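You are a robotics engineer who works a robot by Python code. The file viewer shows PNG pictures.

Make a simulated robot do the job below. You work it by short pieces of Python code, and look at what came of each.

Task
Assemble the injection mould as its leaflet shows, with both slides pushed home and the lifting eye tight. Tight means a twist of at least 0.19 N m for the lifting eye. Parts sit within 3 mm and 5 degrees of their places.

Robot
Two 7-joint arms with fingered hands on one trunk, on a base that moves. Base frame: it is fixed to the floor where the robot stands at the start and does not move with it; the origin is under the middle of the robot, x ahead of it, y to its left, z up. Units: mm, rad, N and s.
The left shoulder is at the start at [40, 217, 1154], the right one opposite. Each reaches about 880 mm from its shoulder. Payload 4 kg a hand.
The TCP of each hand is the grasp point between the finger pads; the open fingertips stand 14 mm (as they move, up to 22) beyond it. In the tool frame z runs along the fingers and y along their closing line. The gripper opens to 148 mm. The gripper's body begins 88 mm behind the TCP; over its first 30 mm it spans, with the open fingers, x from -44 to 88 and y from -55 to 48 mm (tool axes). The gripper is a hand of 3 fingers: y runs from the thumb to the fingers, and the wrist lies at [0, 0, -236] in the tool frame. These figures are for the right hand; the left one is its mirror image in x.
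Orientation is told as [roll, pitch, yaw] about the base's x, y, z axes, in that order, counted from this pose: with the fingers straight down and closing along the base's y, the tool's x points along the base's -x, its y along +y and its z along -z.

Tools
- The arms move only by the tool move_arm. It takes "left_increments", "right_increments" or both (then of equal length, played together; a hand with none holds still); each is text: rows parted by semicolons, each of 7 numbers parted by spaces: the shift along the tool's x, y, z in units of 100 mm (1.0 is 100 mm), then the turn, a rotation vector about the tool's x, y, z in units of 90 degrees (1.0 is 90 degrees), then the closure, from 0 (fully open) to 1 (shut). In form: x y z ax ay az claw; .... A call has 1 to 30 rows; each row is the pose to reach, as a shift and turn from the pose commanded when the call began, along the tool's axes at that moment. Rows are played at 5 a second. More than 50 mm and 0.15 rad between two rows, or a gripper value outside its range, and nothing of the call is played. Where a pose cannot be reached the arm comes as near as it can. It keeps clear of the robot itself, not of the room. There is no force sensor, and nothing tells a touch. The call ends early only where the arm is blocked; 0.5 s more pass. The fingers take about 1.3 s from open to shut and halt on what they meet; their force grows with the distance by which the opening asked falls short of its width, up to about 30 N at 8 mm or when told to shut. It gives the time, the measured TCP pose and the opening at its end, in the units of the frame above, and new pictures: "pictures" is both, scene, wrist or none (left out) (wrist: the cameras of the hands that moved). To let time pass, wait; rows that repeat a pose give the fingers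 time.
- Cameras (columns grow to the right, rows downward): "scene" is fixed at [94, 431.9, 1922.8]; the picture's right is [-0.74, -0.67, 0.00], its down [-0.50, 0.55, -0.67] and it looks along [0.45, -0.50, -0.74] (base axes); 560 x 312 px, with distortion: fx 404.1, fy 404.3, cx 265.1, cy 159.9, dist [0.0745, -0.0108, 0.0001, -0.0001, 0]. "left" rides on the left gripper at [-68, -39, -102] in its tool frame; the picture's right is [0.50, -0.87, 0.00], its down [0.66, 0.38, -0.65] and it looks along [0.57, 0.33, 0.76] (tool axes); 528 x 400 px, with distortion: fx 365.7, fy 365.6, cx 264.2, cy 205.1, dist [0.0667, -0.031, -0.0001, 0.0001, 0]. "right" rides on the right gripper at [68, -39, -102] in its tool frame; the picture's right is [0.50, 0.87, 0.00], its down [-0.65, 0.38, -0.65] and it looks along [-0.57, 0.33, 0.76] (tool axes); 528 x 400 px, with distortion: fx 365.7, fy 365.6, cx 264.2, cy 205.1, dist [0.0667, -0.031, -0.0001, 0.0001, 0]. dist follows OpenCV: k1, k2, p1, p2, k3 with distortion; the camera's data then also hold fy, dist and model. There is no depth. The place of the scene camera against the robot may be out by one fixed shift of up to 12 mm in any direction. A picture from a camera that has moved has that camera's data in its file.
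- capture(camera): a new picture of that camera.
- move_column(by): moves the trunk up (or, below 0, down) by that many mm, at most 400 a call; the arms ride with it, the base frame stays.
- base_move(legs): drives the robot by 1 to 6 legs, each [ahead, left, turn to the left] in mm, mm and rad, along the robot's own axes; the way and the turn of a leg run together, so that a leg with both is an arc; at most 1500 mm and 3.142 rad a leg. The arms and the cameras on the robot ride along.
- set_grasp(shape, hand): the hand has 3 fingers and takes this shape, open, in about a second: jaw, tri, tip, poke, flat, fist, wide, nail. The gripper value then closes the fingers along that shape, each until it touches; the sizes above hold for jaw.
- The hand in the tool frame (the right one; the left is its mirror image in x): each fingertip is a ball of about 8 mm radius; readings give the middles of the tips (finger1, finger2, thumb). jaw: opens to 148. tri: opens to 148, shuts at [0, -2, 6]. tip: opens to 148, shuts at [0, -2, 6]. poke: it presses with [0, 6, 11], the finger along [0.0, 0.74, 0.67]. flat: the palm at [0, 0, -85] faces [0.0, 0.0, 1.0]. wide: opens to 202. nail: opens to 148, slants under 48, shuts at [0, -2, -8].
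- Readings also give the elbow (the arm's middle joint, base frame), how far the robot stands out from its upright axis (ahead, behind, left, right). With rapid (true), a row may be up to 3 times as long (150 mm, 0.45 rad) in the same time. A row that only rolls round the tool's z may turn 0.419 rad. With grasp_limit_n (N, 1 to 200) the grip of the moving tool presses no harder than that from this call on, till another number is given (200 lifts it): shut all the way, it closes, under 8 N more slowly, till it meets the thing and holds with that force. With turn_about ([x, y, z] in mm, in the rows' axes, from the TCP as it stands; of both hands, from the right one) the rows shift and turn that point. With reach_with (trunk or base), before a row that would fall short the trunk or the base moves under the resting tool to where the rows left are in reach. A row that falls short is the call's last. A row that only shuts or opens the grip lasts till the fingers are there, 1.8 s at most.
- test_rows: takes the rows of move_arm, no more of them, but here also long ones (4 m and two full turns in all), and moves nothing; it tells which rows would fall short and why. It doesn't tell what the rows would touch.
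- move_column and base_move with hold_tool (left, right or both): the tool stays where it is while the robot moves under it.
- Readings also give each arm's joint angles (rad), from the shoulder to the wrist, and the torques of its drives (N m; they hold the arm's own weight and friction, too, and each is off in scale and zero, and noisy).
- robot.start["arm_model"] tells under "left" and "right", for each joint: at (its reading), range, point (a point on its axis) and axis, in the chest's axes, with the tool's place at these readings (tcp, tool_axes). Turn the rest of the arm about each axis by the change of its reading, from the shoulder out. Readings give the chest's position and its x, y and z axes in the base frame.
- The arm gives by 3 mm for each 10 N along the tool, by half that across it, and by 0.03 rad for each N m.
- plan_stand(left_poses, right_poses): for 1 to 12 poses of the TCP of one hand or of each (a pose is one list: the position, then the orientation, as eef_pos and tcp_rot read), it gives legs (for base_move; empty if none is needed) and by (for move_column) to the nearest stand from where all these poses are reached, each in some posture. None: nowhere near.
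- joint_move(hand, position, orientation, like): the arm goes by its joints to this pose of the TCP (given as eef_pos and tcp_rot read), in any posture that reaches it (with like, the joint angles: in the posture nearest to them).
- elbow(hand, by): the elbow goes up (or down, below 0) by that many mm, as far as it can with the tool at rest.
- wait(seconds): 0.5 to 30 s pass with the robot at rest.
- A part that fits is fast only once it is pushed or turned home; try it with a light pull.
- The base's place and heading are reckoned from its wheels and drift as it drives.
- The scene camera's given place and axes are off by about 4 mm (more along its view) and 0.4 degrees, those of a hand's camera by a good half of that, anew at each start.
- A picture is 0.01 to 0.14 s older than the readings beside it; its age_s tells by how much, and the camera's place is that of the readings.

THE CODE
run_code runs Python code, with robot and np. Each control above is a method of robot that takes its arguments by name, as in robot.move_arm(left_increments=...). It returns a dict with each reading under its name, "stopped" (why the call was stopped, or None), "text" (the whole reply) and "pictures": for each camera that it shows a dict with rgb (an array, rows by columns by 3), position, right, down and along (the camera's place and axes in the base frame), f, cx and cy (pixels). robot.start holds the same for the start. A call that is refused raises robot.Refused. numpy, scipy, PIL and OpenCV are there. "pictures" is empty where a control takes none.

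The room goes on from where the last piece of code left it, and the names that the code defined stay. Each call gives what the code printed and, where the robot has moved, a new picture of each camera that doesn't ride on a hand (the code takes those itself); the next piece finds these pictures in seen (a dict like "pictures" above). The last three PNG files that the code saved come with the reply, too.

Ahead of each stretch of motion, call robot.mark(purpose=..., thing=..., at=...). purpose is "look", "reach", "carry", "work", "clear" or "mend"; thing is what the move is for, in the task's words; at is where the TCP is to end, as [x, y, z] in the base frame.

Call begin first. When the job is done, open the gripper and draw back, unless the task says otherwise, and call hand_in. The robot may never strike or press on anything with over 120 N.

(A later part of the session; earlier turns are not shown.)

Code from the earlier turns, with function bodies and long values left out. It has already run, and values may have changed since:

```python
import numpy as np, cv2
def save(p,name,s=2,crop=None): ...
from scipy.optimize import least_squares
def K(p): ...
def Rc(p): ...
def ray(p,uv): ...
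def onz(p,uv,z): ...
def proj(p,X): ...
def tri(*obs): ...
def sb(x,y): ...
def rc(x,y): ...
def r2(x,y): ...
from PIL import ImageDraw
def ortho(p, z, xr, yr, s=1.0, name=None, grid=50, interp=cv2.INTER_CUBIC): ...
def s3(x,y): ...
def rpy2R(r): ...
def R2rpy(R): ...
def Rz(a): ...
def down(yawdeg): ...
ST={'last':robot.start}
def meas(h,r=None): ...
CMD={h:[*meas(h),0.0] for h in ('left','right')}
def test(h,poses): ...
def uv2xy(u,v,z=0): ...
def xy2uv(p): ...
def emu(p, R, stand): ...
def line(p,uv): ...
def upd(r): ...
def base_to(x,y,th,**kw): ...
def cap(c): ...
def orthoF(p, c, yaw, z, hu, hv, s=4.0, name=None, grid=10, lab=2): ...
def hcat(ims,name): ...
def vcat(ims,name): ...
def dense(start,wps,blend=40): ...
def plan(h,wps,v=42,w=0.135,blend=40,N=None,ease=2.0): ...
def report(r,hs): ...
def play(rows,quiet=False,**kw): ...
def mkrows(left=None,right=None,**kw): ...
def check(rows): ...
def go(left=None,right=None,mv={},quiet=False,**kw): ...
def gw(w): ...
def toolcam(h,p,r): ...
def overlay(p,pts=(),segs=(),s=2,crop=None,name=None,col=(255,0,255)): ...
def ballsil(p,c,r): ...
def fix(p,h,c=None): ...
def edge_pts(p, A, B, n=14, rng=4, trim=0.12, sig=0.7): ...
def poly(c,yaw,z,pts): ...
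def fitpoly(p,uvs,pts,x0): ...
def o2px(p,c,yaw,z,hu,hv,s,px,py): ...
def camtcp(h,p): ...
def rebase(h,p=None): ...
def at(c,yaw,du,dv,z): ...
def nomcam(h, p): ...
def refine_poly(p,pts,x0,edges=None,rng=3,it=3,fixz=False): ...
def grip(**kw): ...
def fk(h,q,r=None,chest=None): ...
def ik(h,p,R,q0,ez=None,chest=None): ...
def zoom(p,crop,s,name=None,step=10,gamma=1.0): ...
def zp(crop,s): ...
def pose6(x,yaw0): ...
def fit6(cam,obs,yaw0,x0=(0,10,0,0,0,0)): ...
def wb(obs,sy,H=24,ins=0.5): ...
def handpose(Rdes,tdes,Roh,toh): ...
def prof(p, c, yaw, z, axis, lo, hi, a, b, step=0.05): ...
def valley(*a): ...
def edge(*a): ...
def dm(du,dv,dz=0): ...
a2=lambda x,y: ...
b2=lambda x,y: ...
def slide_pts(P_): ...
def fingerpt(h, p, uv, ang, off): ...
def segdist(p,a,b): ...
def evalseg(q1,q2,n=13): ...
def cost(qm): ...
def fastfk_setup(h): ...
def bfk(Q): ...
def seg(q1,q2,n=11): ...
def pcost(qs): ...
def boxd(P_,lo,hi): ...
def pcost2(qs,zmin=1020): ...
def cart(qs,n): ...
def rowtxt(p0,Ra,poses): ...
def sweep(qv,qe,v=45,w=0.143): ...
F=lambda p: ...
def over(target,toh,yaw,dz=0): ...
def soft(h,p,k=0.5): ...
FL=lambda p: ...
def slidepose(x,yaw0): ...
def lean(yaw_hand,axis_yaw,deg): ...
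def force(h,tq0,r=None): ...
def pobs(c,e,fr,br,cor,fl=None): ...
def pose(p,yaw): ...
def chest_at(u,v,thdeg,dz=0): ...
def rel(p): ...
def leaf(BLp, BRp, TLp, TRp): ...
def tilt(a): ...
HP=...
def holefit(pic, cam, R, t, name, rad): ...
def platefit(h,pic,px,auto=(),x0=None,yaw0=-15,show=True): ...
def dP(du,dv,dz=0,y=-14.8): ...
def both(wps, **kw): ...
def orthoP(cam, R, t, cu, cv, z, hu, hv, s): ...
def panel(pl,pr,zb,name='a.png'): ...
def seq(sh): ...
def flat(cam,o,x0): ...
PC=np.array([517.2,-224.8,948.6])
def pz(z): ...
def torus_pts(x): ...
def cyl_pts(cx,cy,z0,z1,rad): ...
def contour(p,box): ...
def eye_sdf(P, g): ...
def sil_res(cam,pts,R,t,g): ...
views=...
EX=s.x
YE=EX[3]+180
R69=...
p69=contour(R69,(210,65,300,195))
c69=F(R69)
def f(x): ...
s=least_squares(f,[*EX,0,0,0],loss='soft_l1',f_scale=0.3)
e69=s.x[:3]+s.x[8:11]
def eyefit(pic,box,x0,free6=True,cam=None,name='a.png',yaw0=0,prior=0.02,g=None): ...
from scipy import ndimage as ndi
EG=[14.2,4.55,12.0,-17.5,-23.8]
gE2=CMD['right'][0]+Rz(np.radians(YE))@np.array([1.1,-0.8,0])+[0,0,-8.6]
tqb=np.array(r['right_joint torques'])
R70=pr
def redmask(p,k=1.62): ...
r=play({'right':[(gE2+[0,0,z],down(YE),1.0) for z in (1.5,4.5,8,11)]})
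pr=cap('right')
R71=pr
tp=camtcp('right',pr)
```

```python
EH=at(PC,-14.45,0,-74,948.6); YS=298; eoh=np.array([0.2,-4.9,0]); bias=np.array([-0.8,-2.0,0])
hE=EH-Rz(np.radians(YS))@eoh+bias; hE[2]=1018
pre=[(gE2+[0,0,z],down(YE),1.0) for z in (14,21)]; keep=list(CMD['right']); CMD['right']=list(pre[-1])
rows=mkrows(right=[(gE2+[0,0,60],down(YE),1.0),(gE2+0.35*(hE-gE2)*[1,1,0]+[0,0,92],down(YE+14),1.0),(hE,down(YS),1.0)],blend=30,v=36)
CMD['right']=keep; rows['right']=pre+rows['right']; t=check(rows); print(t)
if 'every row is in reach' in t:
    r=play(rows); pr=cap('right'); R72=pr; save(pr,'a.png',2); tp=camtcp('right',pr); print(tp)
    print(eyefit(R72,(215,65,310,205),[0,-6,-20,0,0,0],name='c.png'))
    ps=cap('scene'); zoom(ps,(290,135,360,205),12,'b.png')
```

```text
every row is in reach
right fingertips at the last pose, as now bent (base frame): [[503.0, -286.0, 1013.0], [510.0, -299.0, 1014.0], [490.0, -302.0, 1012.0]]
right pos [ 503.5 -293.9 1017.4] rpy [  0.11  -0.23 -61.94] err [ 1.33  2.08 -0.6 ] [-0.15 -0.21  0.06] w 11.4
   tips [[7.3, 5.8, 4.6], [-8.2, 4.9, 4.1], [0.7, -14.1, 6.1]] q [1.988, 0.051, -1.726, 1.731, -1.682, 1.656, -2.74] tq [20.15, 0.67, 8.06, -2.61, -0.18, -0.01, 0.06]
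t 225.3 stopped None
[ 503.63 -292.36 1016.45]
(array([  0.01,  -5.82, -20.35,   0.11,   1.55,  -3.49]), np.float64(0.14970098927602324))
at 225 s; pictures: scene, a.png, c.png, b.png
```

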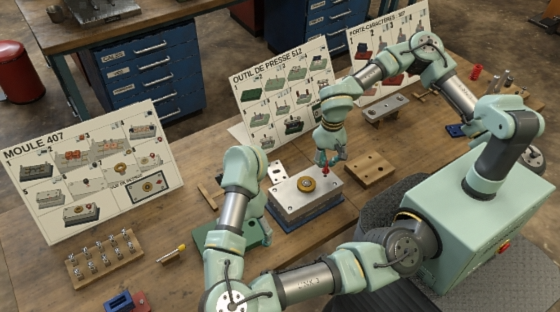

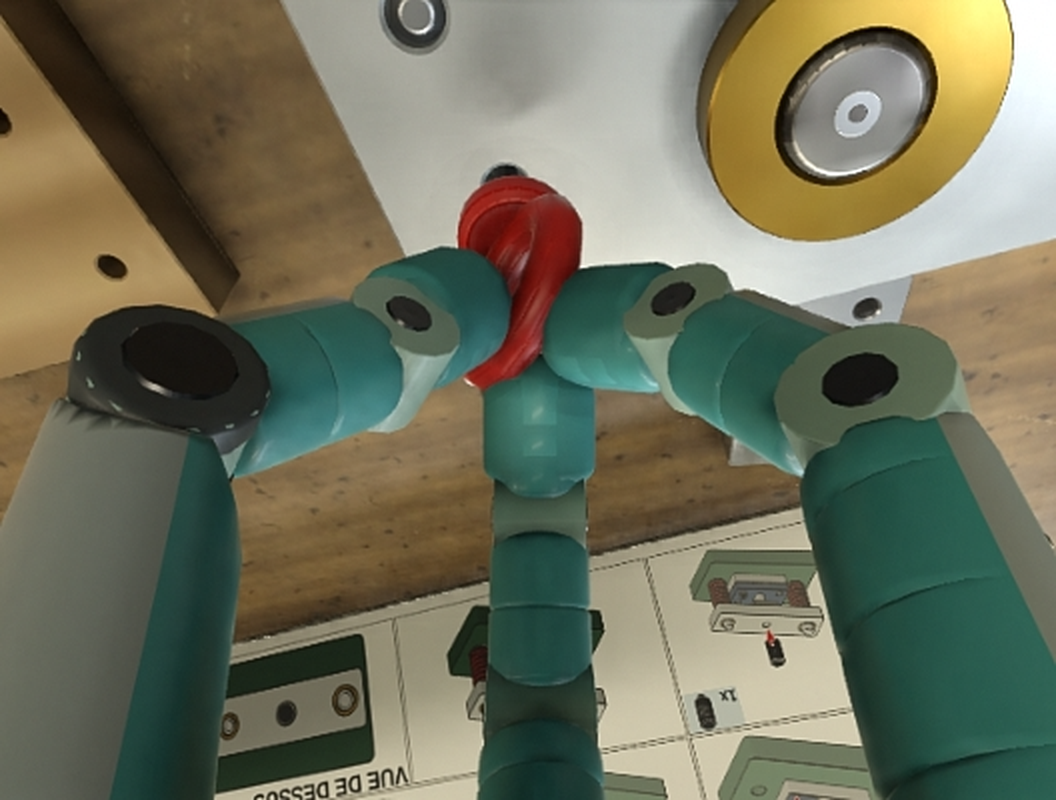

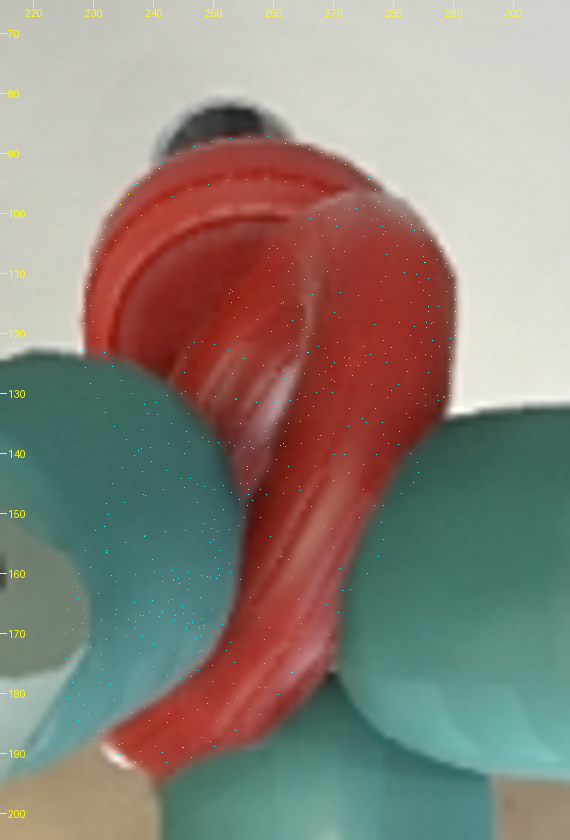

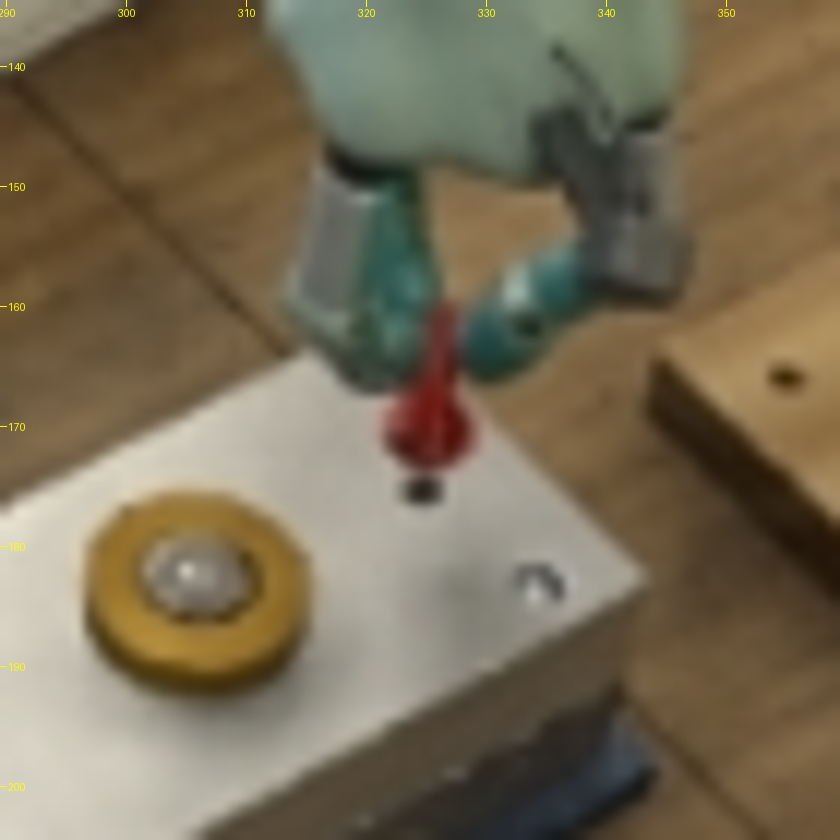

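```python
HP['B']=(0,0,16.0)
def inhand(p,tp,yaw): return Rz(np.radians(-yaw))@(np.array(p)-tp)
cam=F(R72)
xx,e=flat(cam,{'FR':(414,14),'B':(858,113),'E':(504,186)},[*PC,-14.5]); print(xx,e)
h_=at(xx,xx[3],0,-74,xx[2]); print(h_,inhand(h_,tp,YS))
hcat([orthoF(cam,tp,YS,z,20,20,12,grid=5) for z in (948.3,tp[2]-20.5-23.3)]+[orthoF(cam,xx,xx[3],948.3,60,115,4)],'b.png')
```

```text
[ 516.69 -226.05  949.15  -14.63] 0.9236259826719646
[ 498.   -297.65  949.15] [  2.03  -7.46 -67.31]
at 225 s; pictures: b.png
```

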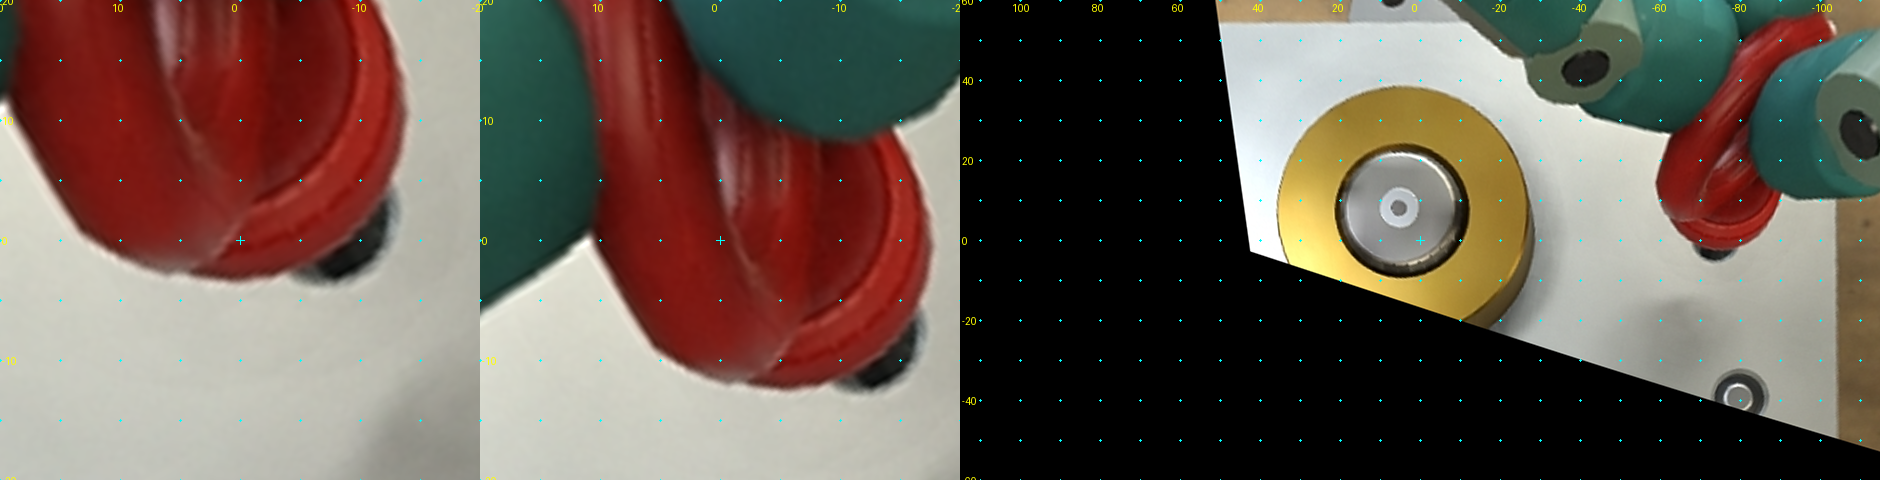

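```python
c0=CMD['right'][0]+Rz(np.radians(YS))@np.array([2.5,-1.7,0])
def pz(z): return (np.array([c0[0],c0[1],z]),down(YS),1.0)
r=play({'right':[pz(z) for z in (1015,1010,1007)]})
tqb=np.array(r['right_joint torques'])
pr=cap('right'); R73=pr; save(pr,'a.png',2); tp=camtcp('right',pr); print(tp)
```

```text
right pos [ 502.9 -298.3 1006.3] rpy [  0.23  -0.23 -61.94] err [ 1.06  0.69 -0.7 ] [-0.09 -0.31  0.06] w 11.4
   tips [[7.3, 5.8, 4.6], [-8.2, 4.9, 4.1], [0.7, -14.1, 6.1]] q [1.97, 0.061, -1.737, 1.754, -1.698, 1.639, -2.721] tq [20.35, -0.17, 7.57, -3.01, -0.17, 0.0, 0.1]
t 226.3 stopped None
[ 503.81 -297.16 1006.83]
at 226 s; pictures: scene, a.png
```

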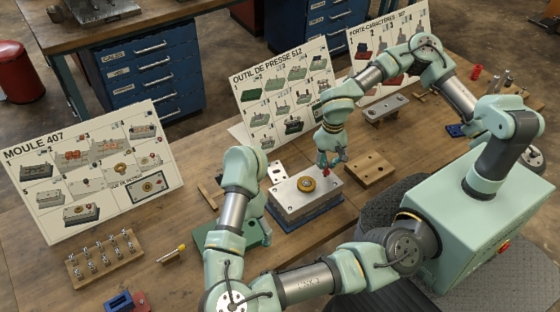

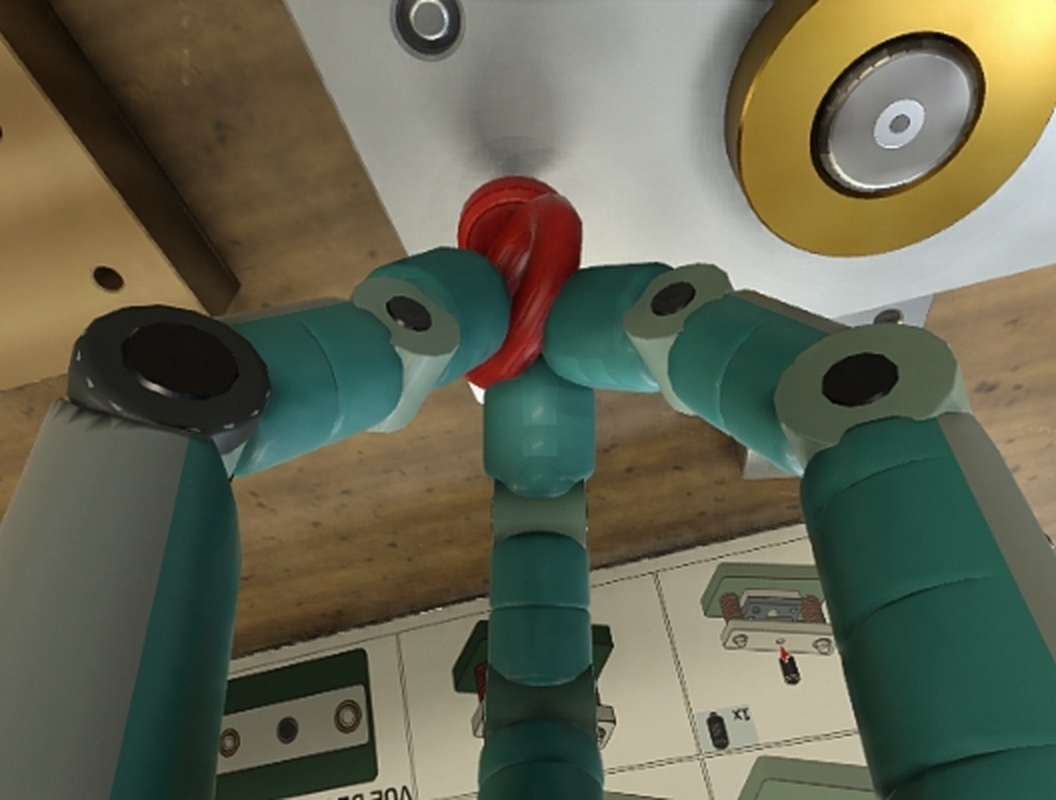

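```python
c72=F(R72); tp72=np.array([503.63,-292.36,1016.45])
Pb=onz(c72,r2(858,113),964.5); Pf=onz(c72,r2(415.5,14),945.6); Ph=tp72+Rz(np.radians(YS))@np.array([2.3,-7.2,0]); Ph[2]=948.5
def track(pic,obs,zw=0.4):
    cam=F(pic); X=np.array([o[0] for o in obs]); uv=np.array([r2(*o[1]) for o in obs])
    s=least_squares(lambda d:np.r_[(proj(cam,X+d)-uv).ravel(),zw*d[2]],np.zeros(3)); return s.x,np.abs(s.fun).max()
d,e=track(R73,[(Pb,(899.5,124)),(Pf,(428.5,19))]); print(d,e,inhand(Ph+d,tp,YS))
hcat([zoom(R72,(190,0,230,30),12),zoom(R73,(195,0,235,30),12)],'a.png'); hcat([zoom(R72,(410,42,450,72),12),zoom(R73,(430,47,470,77),12),zoom(R73,(225,55,295,105),8,gamma=1.5)],'b.png')
```

```text
[ 1.14 -0.66  0.55] 0.21818862353138602 [ -0.9   -4.41 -57.79]
at 226 s; pictures: a.png, b.png
```

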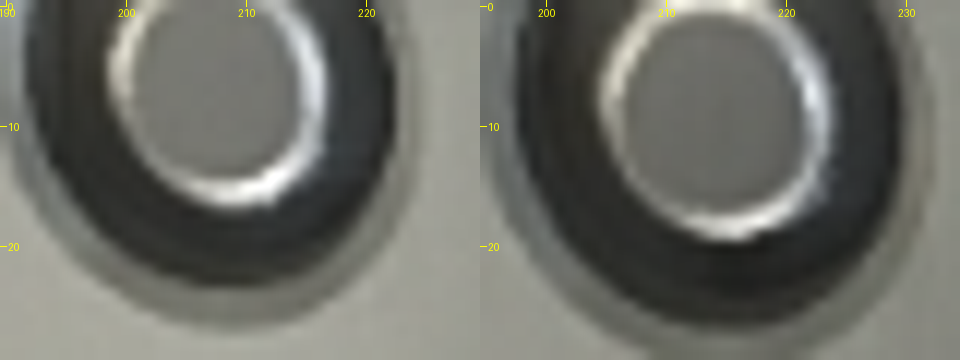

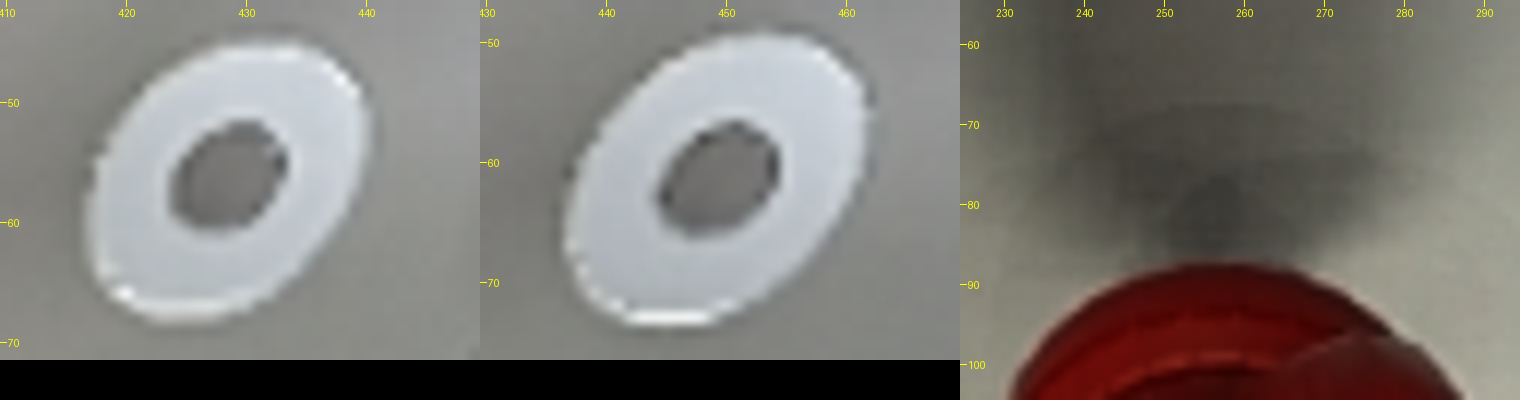

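```python
c0=c0+Rz(np.radians(YS))@np.array([-0.35,0.8,0])
r=play({'right':[pz(z) for z in (1005.5,1003.5,1001.5,999.5)]})
pr=cap('right'); R74=pr; save(pr,'a.png',2); tp=camtcp('right',pr); print(tp,force('right',tqb))
hcat([zoom(p,(215,55,310,205),5) for p in (R73,R74)],'b.png')
```

```text
right pos [ 503.7 -296.9 1000.2] rpy [  0.23  -0.23 -61.94] err [1.32 1.4  0.7 ] [-0.09 -0.31  0.06] w 11.4
   tips [[7.3, 5.8, 4.6], [-8.2, 4.9, 4.1], [0.7, -14.1, 6.1]] q [1.96, 0.058, -1.744, 1.756, -1.707, 1.628, -2.712] tq [20.27, -0.27, 7.61, -2.54, -0.18, 0.0, 0.15]
t 227.4 stopped None
[ 504.11 -296.16 1000.43] [-0.05  0.05 -0.35]
at 227 s; pictures: scene, a.png, b.png
```

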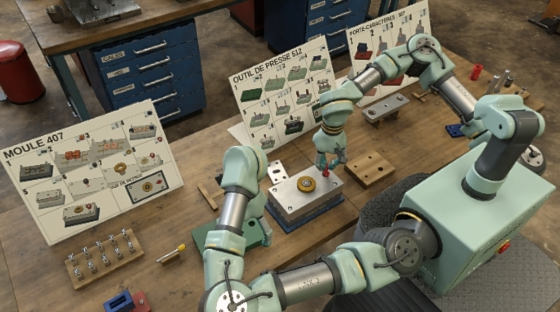

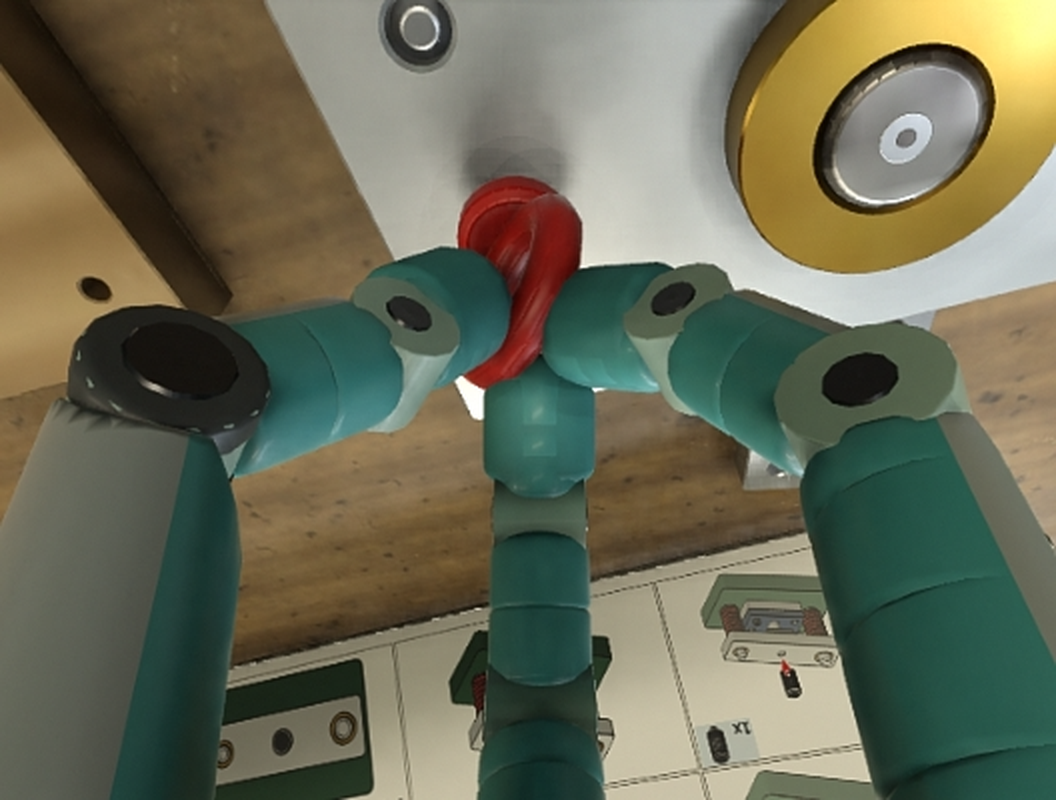

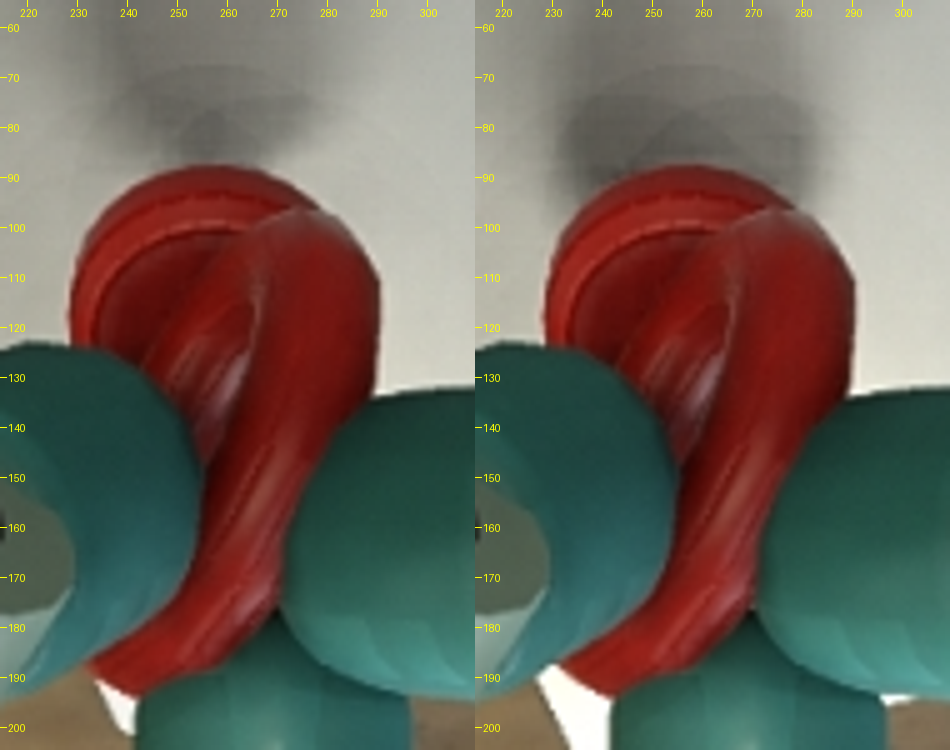

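```python
d,e=track(R74,[(Pb,(906,139)),(Pf,(420,27.5))]); hh=inhand(Ph+d,tp,YS); print(d,e,hh)
r=play({'right':[pz(z) for z in (998,996.5,995.5)]})
pr=cap('right'); R75=pr; save(pr,'a.png',2); tp=camtcp('right',pr); print(tp,force('right',tqb))
hcat([zoom(p,(215,55,310,205),5) for p in (R74,R75)],'b.png')
```

```text
[ 0.67 -0.6   0.31] 0.7561949572276774 [ -0.44  -5.53 -51.62]
right pos [ 502.7 -296.   996.7] rpy [  0.46  -0.23 -62.05] err [0.32 2.3  1.2 ] [ 0.01 -0.51 -0.05] w 12.1
   tips [[7.3, 5.8, 4.6], [-7.9, 4.4, 4.2], [-0.2, -15.3, 5.4]] q [1.955, 0.056, -1.745, 1.759, -1.712, 1.623, -2.704] tq [18.18, -0.45, 6.41, -1.7, -0.05, -0.01, 0.13]
t 228.3 stopped None
[ 503.49 -295.2   996.99] [-0.5   0.41 -5.36]
at 228 s; pictures: scene, a.png, b.png
```

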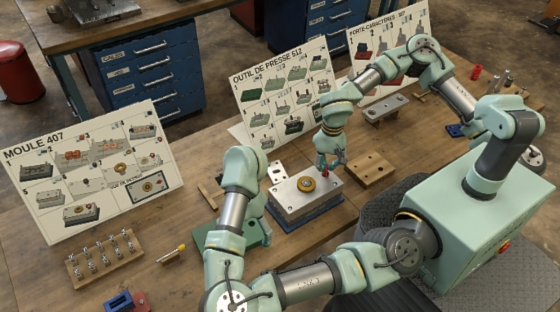

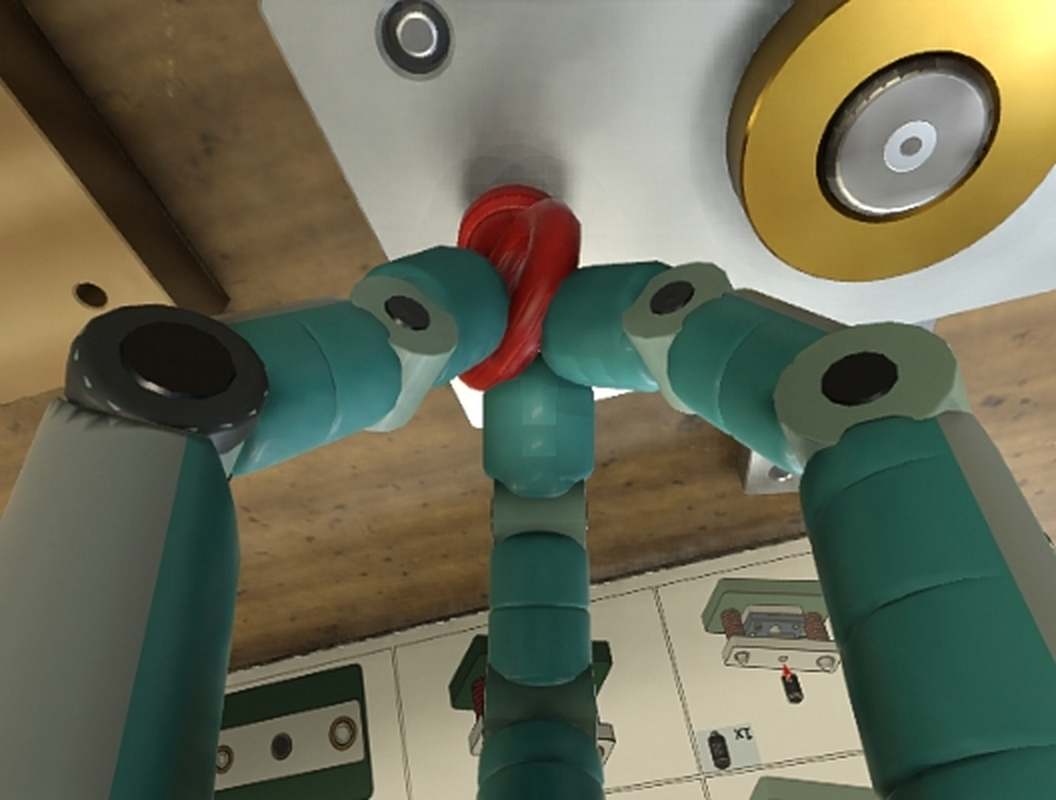

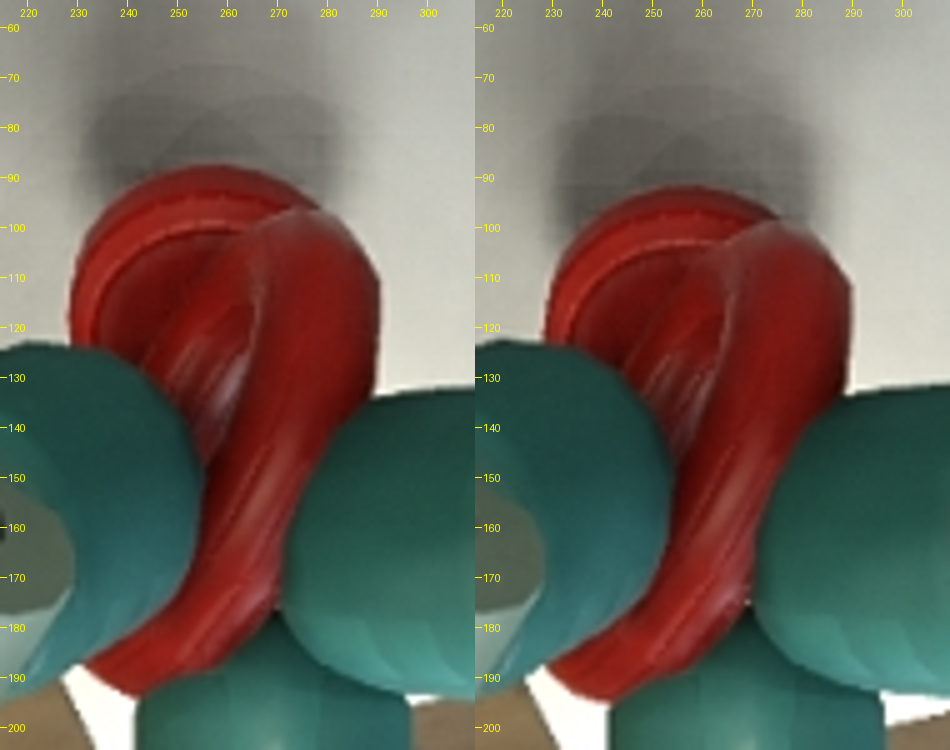

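```python
d,e=track(R75,[(Pb,(910.5,146)),(Pf,(416.5,35))]); hh=inhand(Ph+d,tp,YS); print(d,e,hh)
def eyerep(pic,x0=(0,-6,-20,0,0,0),box=(215,65,310,205),name='c.png',yaw0=0):
    x,e=eyefit(pic,box,list(x0),name=name,prior=0.005,yaw0=yaw0); R,t=pose6(x,yaw0)
    print(np.round(x,2),round(e,2),'collar',np.round(t+R@[0,0,-23.8],1),'tip',np.round(t+R@[0,0,-33],1)); return x
for p in (R72,R73,R74,R75): eyerep(p)
```

```text
[ 0.38  0.06 -0.04] 0.3496330171478803 [ -0.02  -5.38 -48.54]
[  0.02  -5.79 -20.38   0.05   1.56  -3.43] 0.15 collar [ -0.6  -5.8 -44.2] tip [ -0.9  -5.7 -53.4]
[  0.22  -5.9  -20.65   0.31   1.94  -4.19] 0.14 collar [ -0.6  -5.7 -44.4] tip [ -0.9  -5.7 -53.6]
[  0.36  -5.62 -20.87  -0.4    2.26  -2.81] 0.19 collar [ -0.6  -5.8 -44.7] tip [ -0.9  -5.8 -53.8]
[  0.79  -5.91 -20.08   2.44  -0.5   -4.1 ] 0.16 collar [  1.   -4.9 -43.9] tip [  1.1  -4.5 -53.1]
at 228 s; pictures: c.png
```

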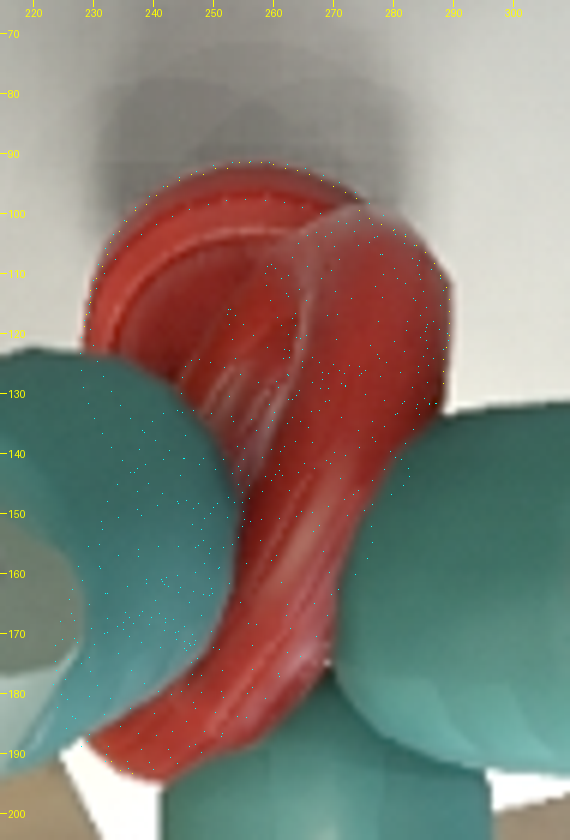

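```python
eoh=np.array([0.6,-5.2,0]); AX=CMD['right'][0]+Rz(np.radians(YS))@eoh; print(AX)
def screw(y0,y1,z0,z1,g=1.0,step=8.0,ax=None,eo=None):
    ax=AX if ax is None else ax; eo=eoh if eo is None else eo
    n=int(np.ceil(abs(y1-y0)/step))+1; w=np.ones(n); w[0]=w[-1]=0.5; f=np.cumsum(w)/w.sum(); out=[]
    for a in f:
        y=y0+a*(y1-y0); p=ax-Rz(np.radians(y))@eo; p[2]=z0+a*(z1-z0); out.append((p,down(y),g))
    return out
robot.mark(purpose='work',thing='lifting eye',at=[float(x) for x in screw(YS,YS-130,995.5,995.2)[-1][0]])
rows={'right':screw(YS,YS-130,995.5,995.2)}; t=check(rows); print(t)
r=play(rows); Y1=YS-130
pr=cap('right'); R76=pr; save(pr,'a.png',2); tp=camtcp('right',pr); print(tp,force('right',tqb))
x=eyerep(R76)
```

```text
[ 498.07 -301.27  995.5 ]
every row is in reach
right fingertips at the last pose, as now bent (base frame): [[503.0, -312.0, 991.0], [489.0, -308.0, 991.0], [501.0, -291.0, 989.0]]
right pos [ 496.4 -305.2  998.2] rpy [ -0.17   0.   168.51] err [-1.18  1.29  3.  ] [ 0.17 -0.03  0.51] w 11.9
   tips [[8.5, 3.5, 3.9], [-6.0, 5.2, 3.2], [-0.2, -15.3, 5.4]] q [1.869, 0.094, -1.642, 1.794, -1.836, 1.759, -0.463] tq [19.42, 0.24, 6.17, -1.98, -0.3, 0.5, 0.17]
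t 232.2 stopped None
[ 498.5  -302.62  996.28] [-0.02 -2.97 -2.98]
[  2.28  -7.1  -22.71   6.33   2.18  20.11] 0.16 collar [  0.9  -4.7 -46.3] tip [  0.4  -3.8 -55.5]
at 232 s; pictures: scene, a.png, c.png
```

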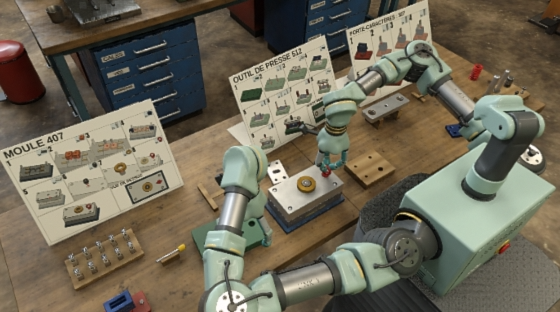

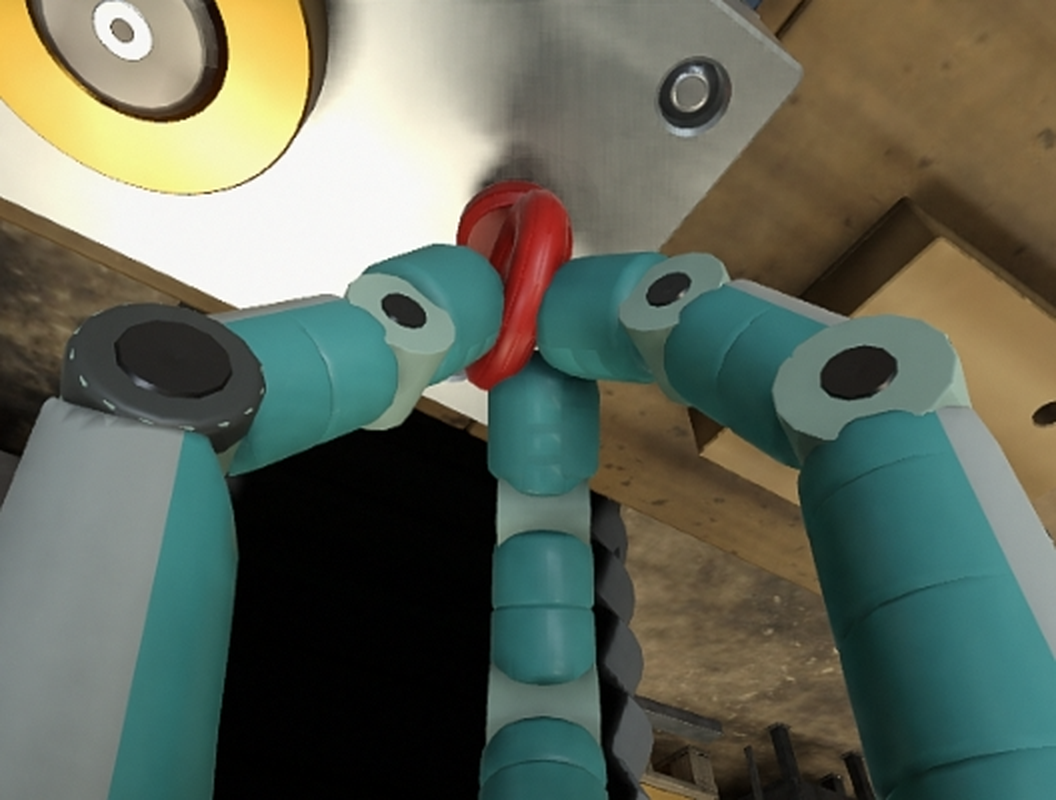

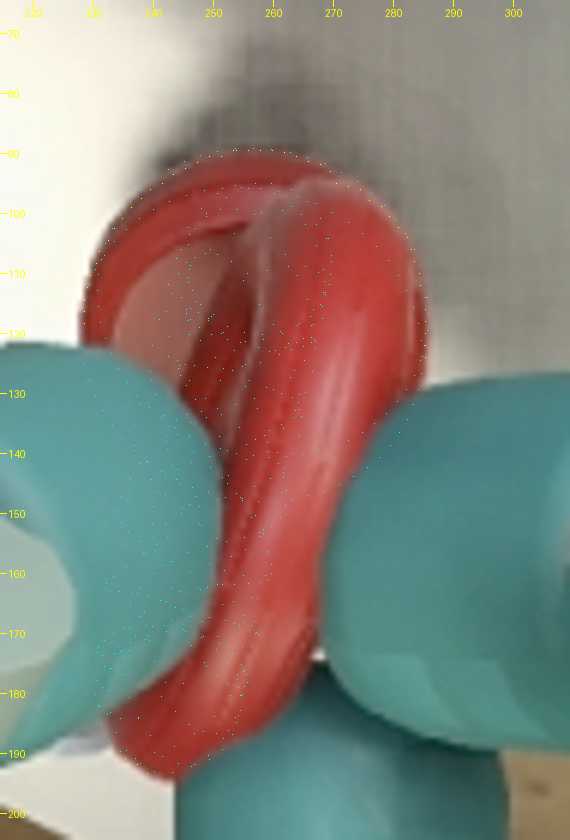

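```python
def platepose(pic,o,w=0.3):
    cam=F(pic); X=np.array([HP[k] for k in o],float); uv=np.array([r2(*v) for v in o.values()])
    s=least_squares(lambda x:np.r_[(proj(cam,X@Rz(np.radians(x[3])).T+x[:3])-uv).ravel(),w*(x[2]-948.6),3*(x[3]+14.47)],[*PC,-14.47]); return s.x,np.abs(s.fun).max()
HP['cBR']=(53.8,-103.6,0)
def eyeon(pic,o,yaw_guess,box=(215,65,310,205),name='c.png'):
    xx,e=platepose(pic,o); h_=at(xx,xx[3],0,-74,xx[2]); cam=F(pic); pts=contour(pic,box); tp=camtcp('right',pic); yaw=np.degrees(ST['last']['right_tcp_rot'][2])
    s=least_squares(lambda x:sil_res(cam,pts,Rz(np.radians(x[1])),h_+[0,0,23.8+x[0]],EG),[3,yaw_guess],loss='soft_l1',f_scale=0.3)
    s2=least_squares(lambda x:np.r_[sil_res(cam,pts,Rz(np.radians(x[1])),h_+[x[2],x[3],23.8+x[0]],EG),0.5*x[2:]],[*s.x,0,0],loss='soft_l1',f_scale=0.3)
    print('plate',np.round(xx,1),round(e,2),'hole-TCP',np.round(h_-tp,1),'| gap, yaw',np.round(s.x,1),round(np.sqrt(np.mean(s.fun**2)),2),'| free',np.round(s2.x,1),round(np.sqrt(np.mean(s2.fun**2)),2))
    im=zoom(pic,box,6,gamma=0.7); dr=ImageDraw.Draw(im)
    P=np.vstack([torus_pts([0,0,0,0,EG[0],EG[1]])[::5],cyl_pts(0,0,EG[4],EG[3],EG[2])])@Rz(np.radians(s.x[1])).T+h_+[0,0,23.8+s.x[0]]
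    for q in proj(cam,P): dr.point(((q[0]-box[0]+.5)*6,(q[1]-box[1]+.5)*6),fill=(0,255,255))
    im.save(name); return h_-tp,s.x
eyeon(R75,{'B':(910.5,146),'FR':(415,39)},YS,name='b.png')
eyeon(R76,{'B':(122,31),'BR':(694,96),'cBR':(803,68)},Y1+20)
ps=cap('scene'); zoom(ps,(290,135,360,205),12,'a.png')
```

```text
plate [ 517.3 -226.   949.2  -14.4] 0.29 hole-TCP [137.6 -19.7 -47.1] | gap, yaw [  5.8 298.1] 0.3 | free [  3.5 297.8   1.   -0.5] 0.2
plate [ 518.6 -225.1  948.3  -14. ] 1.42 hole-TCP [  2.2   5.8 -48. ] | gap, yaw [  7.1 182. ] 0.29 | free [  3.5 174.2  -1.5  -0.3] 0.2
at 232 s; pictures: b.png, c.png, a.png
```

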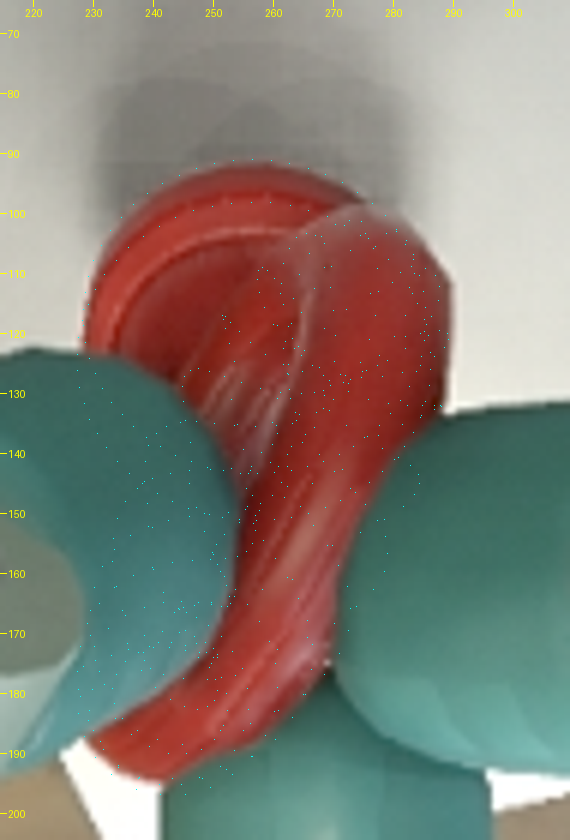

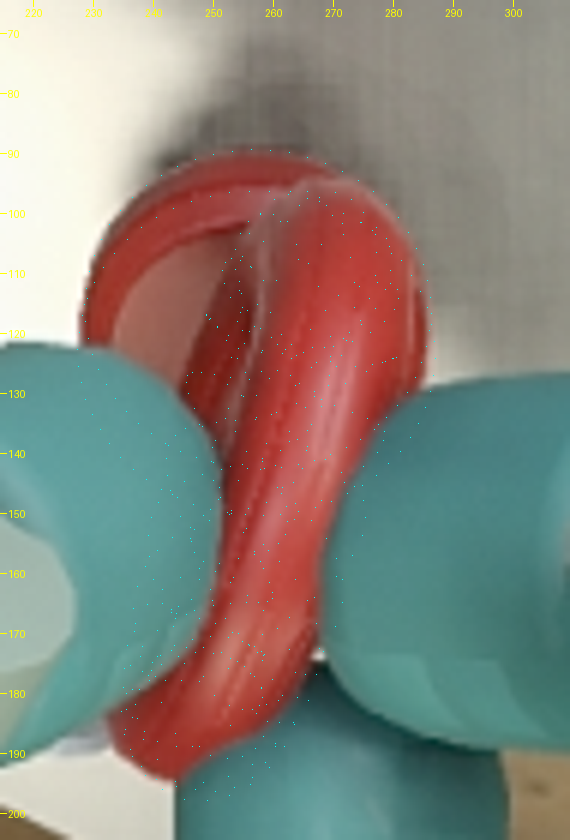

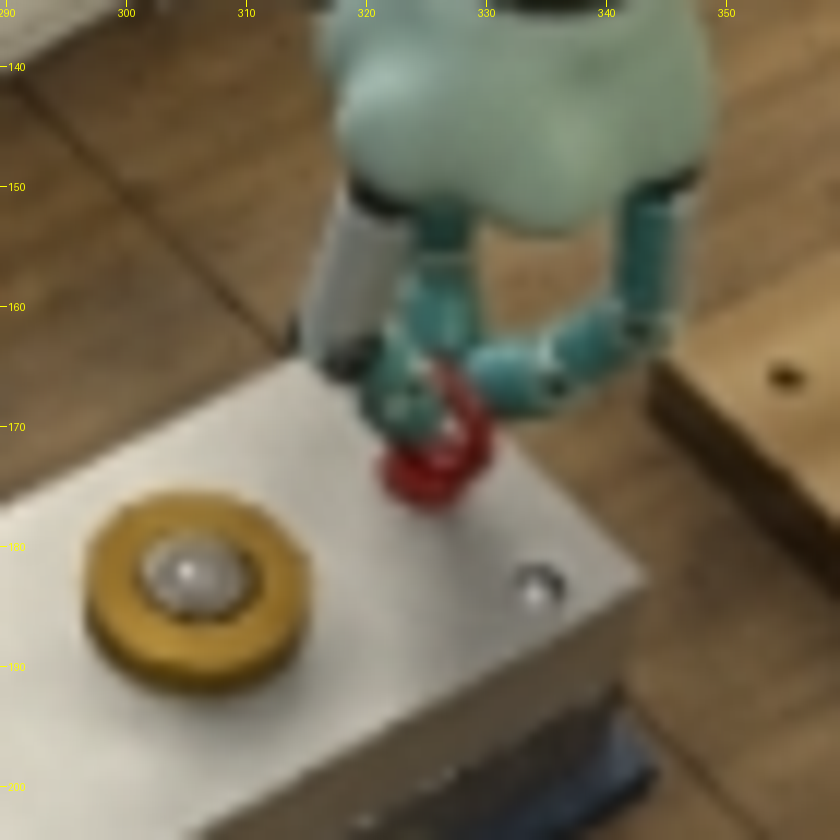

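```python
AX=AX+np.array([0.5,0.4,0])
rows={'right':screw(Y1,Y1-100,995.2,994.8)}; t=check(rows); print(t[:60])
r=play(rows,grasp_limit_n=18); Y1=Y1-100
pr=cap('right'); R77=pr; save(pr,'a.png',2); tp=camtcp('right',pr); print(tp,force('right',tqb))
x=eyerep(R77,x0=(1,-6,-21,0,0,10))
```

```text
every row is in reach
right fingertips at the last pose, as 
right pos [ 492.5 -296.7  995.6] rpy [-0.06 -0.23 68.01] err [-1.03  2.78  0.8 ] [ 0.19 -0.14  0.01] w 11.0
   tips [[6.4, 3.6, 4.4], [-5.9, 4.1, 3.9], [-0.2, -15.3, 5.4]] q [1.759, 0.077, -1.506, 1.796, -2.014, 1.955, 1.251] tq [19.29, 0.3, 6.05, -0.76, -0.03, 0.78, 0.2]
t 235.6 stopped None
[ 493.74 -295.61  995.83] [-1.25 -3.77 -3.24]
[  1.11  -5.9  -19.55   0.31   1.03   4.91] 0.15 collar [  0.7  -5.8 -43.3] tip [  0.5  -5.7 -52.5]
at 236 s; pictures: scene, a.png, c.png
```

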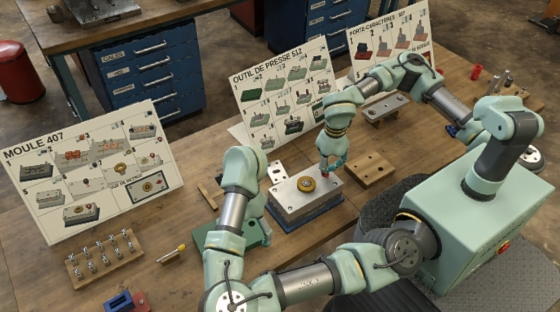

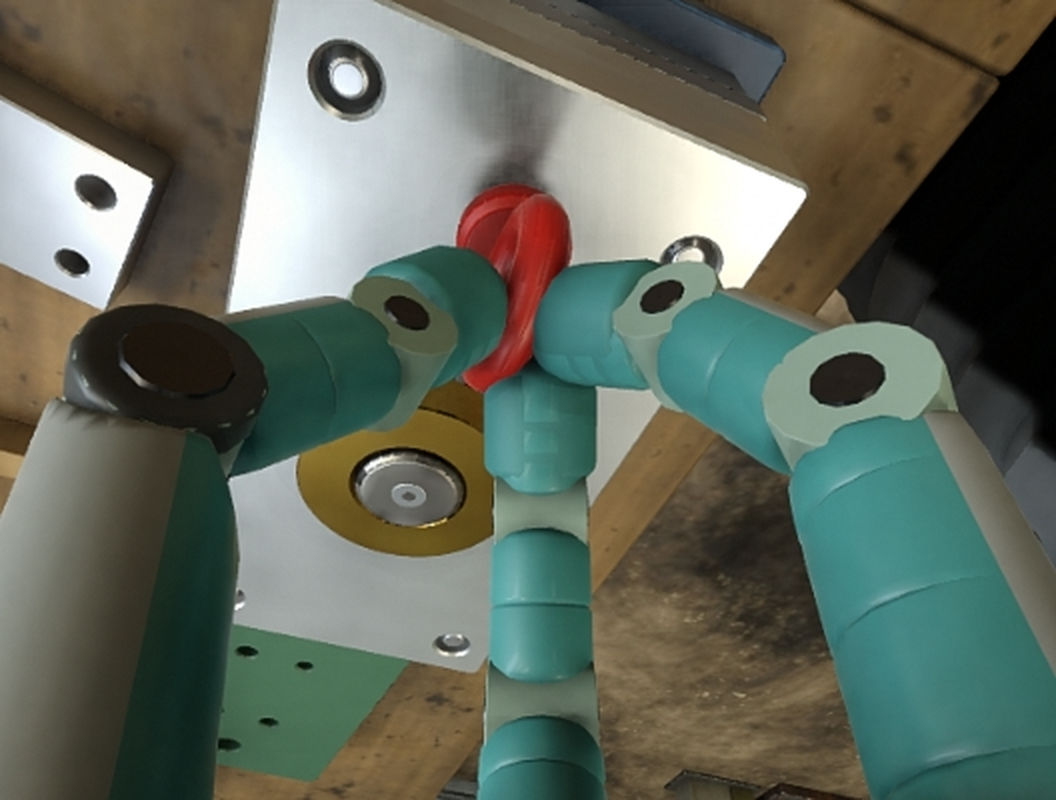

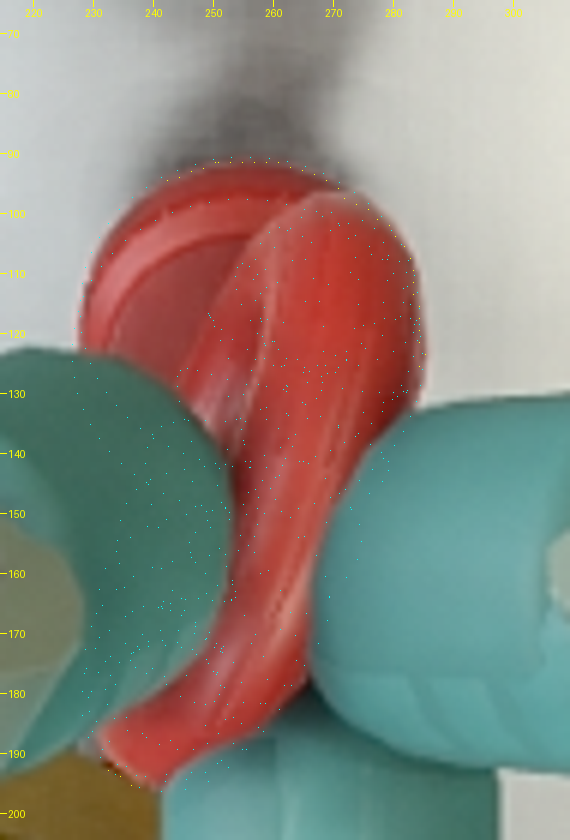

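```python
eyeon(R77,{'B':(408,496),'BR':(346,80),'FL':(451,644),'cFR':(808,192),'FR':(693,259)},Y1+8)
```

```text
plate [ 517.3 -226.3  948.2  -14.3] 2.54 hole-TCP [  5.3  -2.5 -47.7] | gap, yaw [ 6.5 74.1] 0.34 | free [ 5.2 72.7  0.4  0.5] 0.15
at 236 s; pictures: c.png
```

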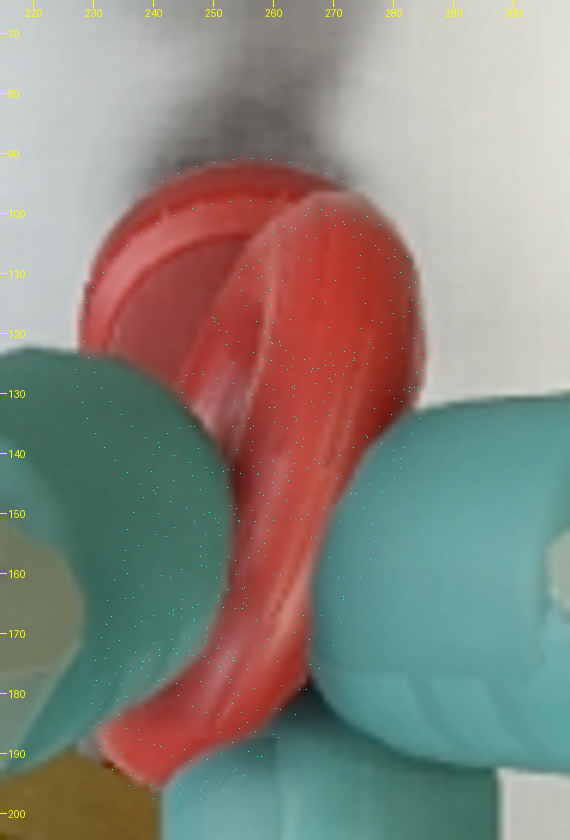

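```python
rows={'right':screw(Y1,-24,994.8,994.3)}; t=check(rows); print(t[:60])
r=play(rows); Y1=-24
pr=cap('right'); R78=pr; save(pr,'a.png',2); tp=camtcp('right',pr); print(tp,force('right',tqb)); tq78=np.array(r['right_joint torques'])
x=eyerep(R78,x0=(1,-6,-21,0,0,10))
p_=CMD['right'][0].copy()
r=play({'right':[(p_+[0,0,z],down(Y1),1.0) for z in (1.5,3,4)]})
pr=cap('right'); R79=pr; save(pr,'b.png',2); print(camtcp('right',pr),force('right',tq78))
x=eyerep(R79,x0=(1,-6,-21,0,0,10))
```

```text
every row is in reach
right fingertips at the last pose, as 
right pos [ 500.8 -293.9  996.5] rpy [  0.17  -0.17 -24.12] err [0.66 1.98 2.2 ] [ 0.09 -0.23 -0.12] w 11.4
   tips [[6.4, 3.6, 4.4], [-6.1, 4.6, 2.4], [0.3, -14.9, 5.0]] q [1.616, 0.045, -1.349, 1.765, -2.279, 2.218, 2.71] tq [18.54, -1.64, 6.02, -0.19, -0.02, 0.51, 0.16]
t 238.6 stopped None
[ 501.11 -293.25  996.22] [-1.49 -1.33 -4.72]
[  2.9   -7.29 -23.53   7.63   1.23  11.61] 0.2 collar [  2.1  -4.2 -47.1] tip [  1.8  -3.  -56.2]
right pos [ 500.8 -293.   996.6] rpy [  0.11  -0.06 -24.12] err [ 0.66  2.88 -1.7 ] [ 0.08 -0.1  -0.12] w 11.1
   tips [[6.4, 3.6, 4.4], [-6.0, 3.5, 4.1], [0.3, -14.9, 5.0]] q [1.618, 0.047, -1.349, 1.765, -2.278, 2.222, 2.71] tq [22.47, -1.32, 7.98, -0.98, 0.01, 0.45, 0.08]
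t 239.2 stopped None
[ 501.78 -291.66  997.65] [ 0.08 -0.    8.32]
[  3.29  -7.93 -24.33   9.83   1.92  17.07] 0.23 collar [  1.9  -4.  -47.8] tip [  1.4  -2.5 -56.8]
at 239 s; pictures: scene, a.png, b.png, c.png
```

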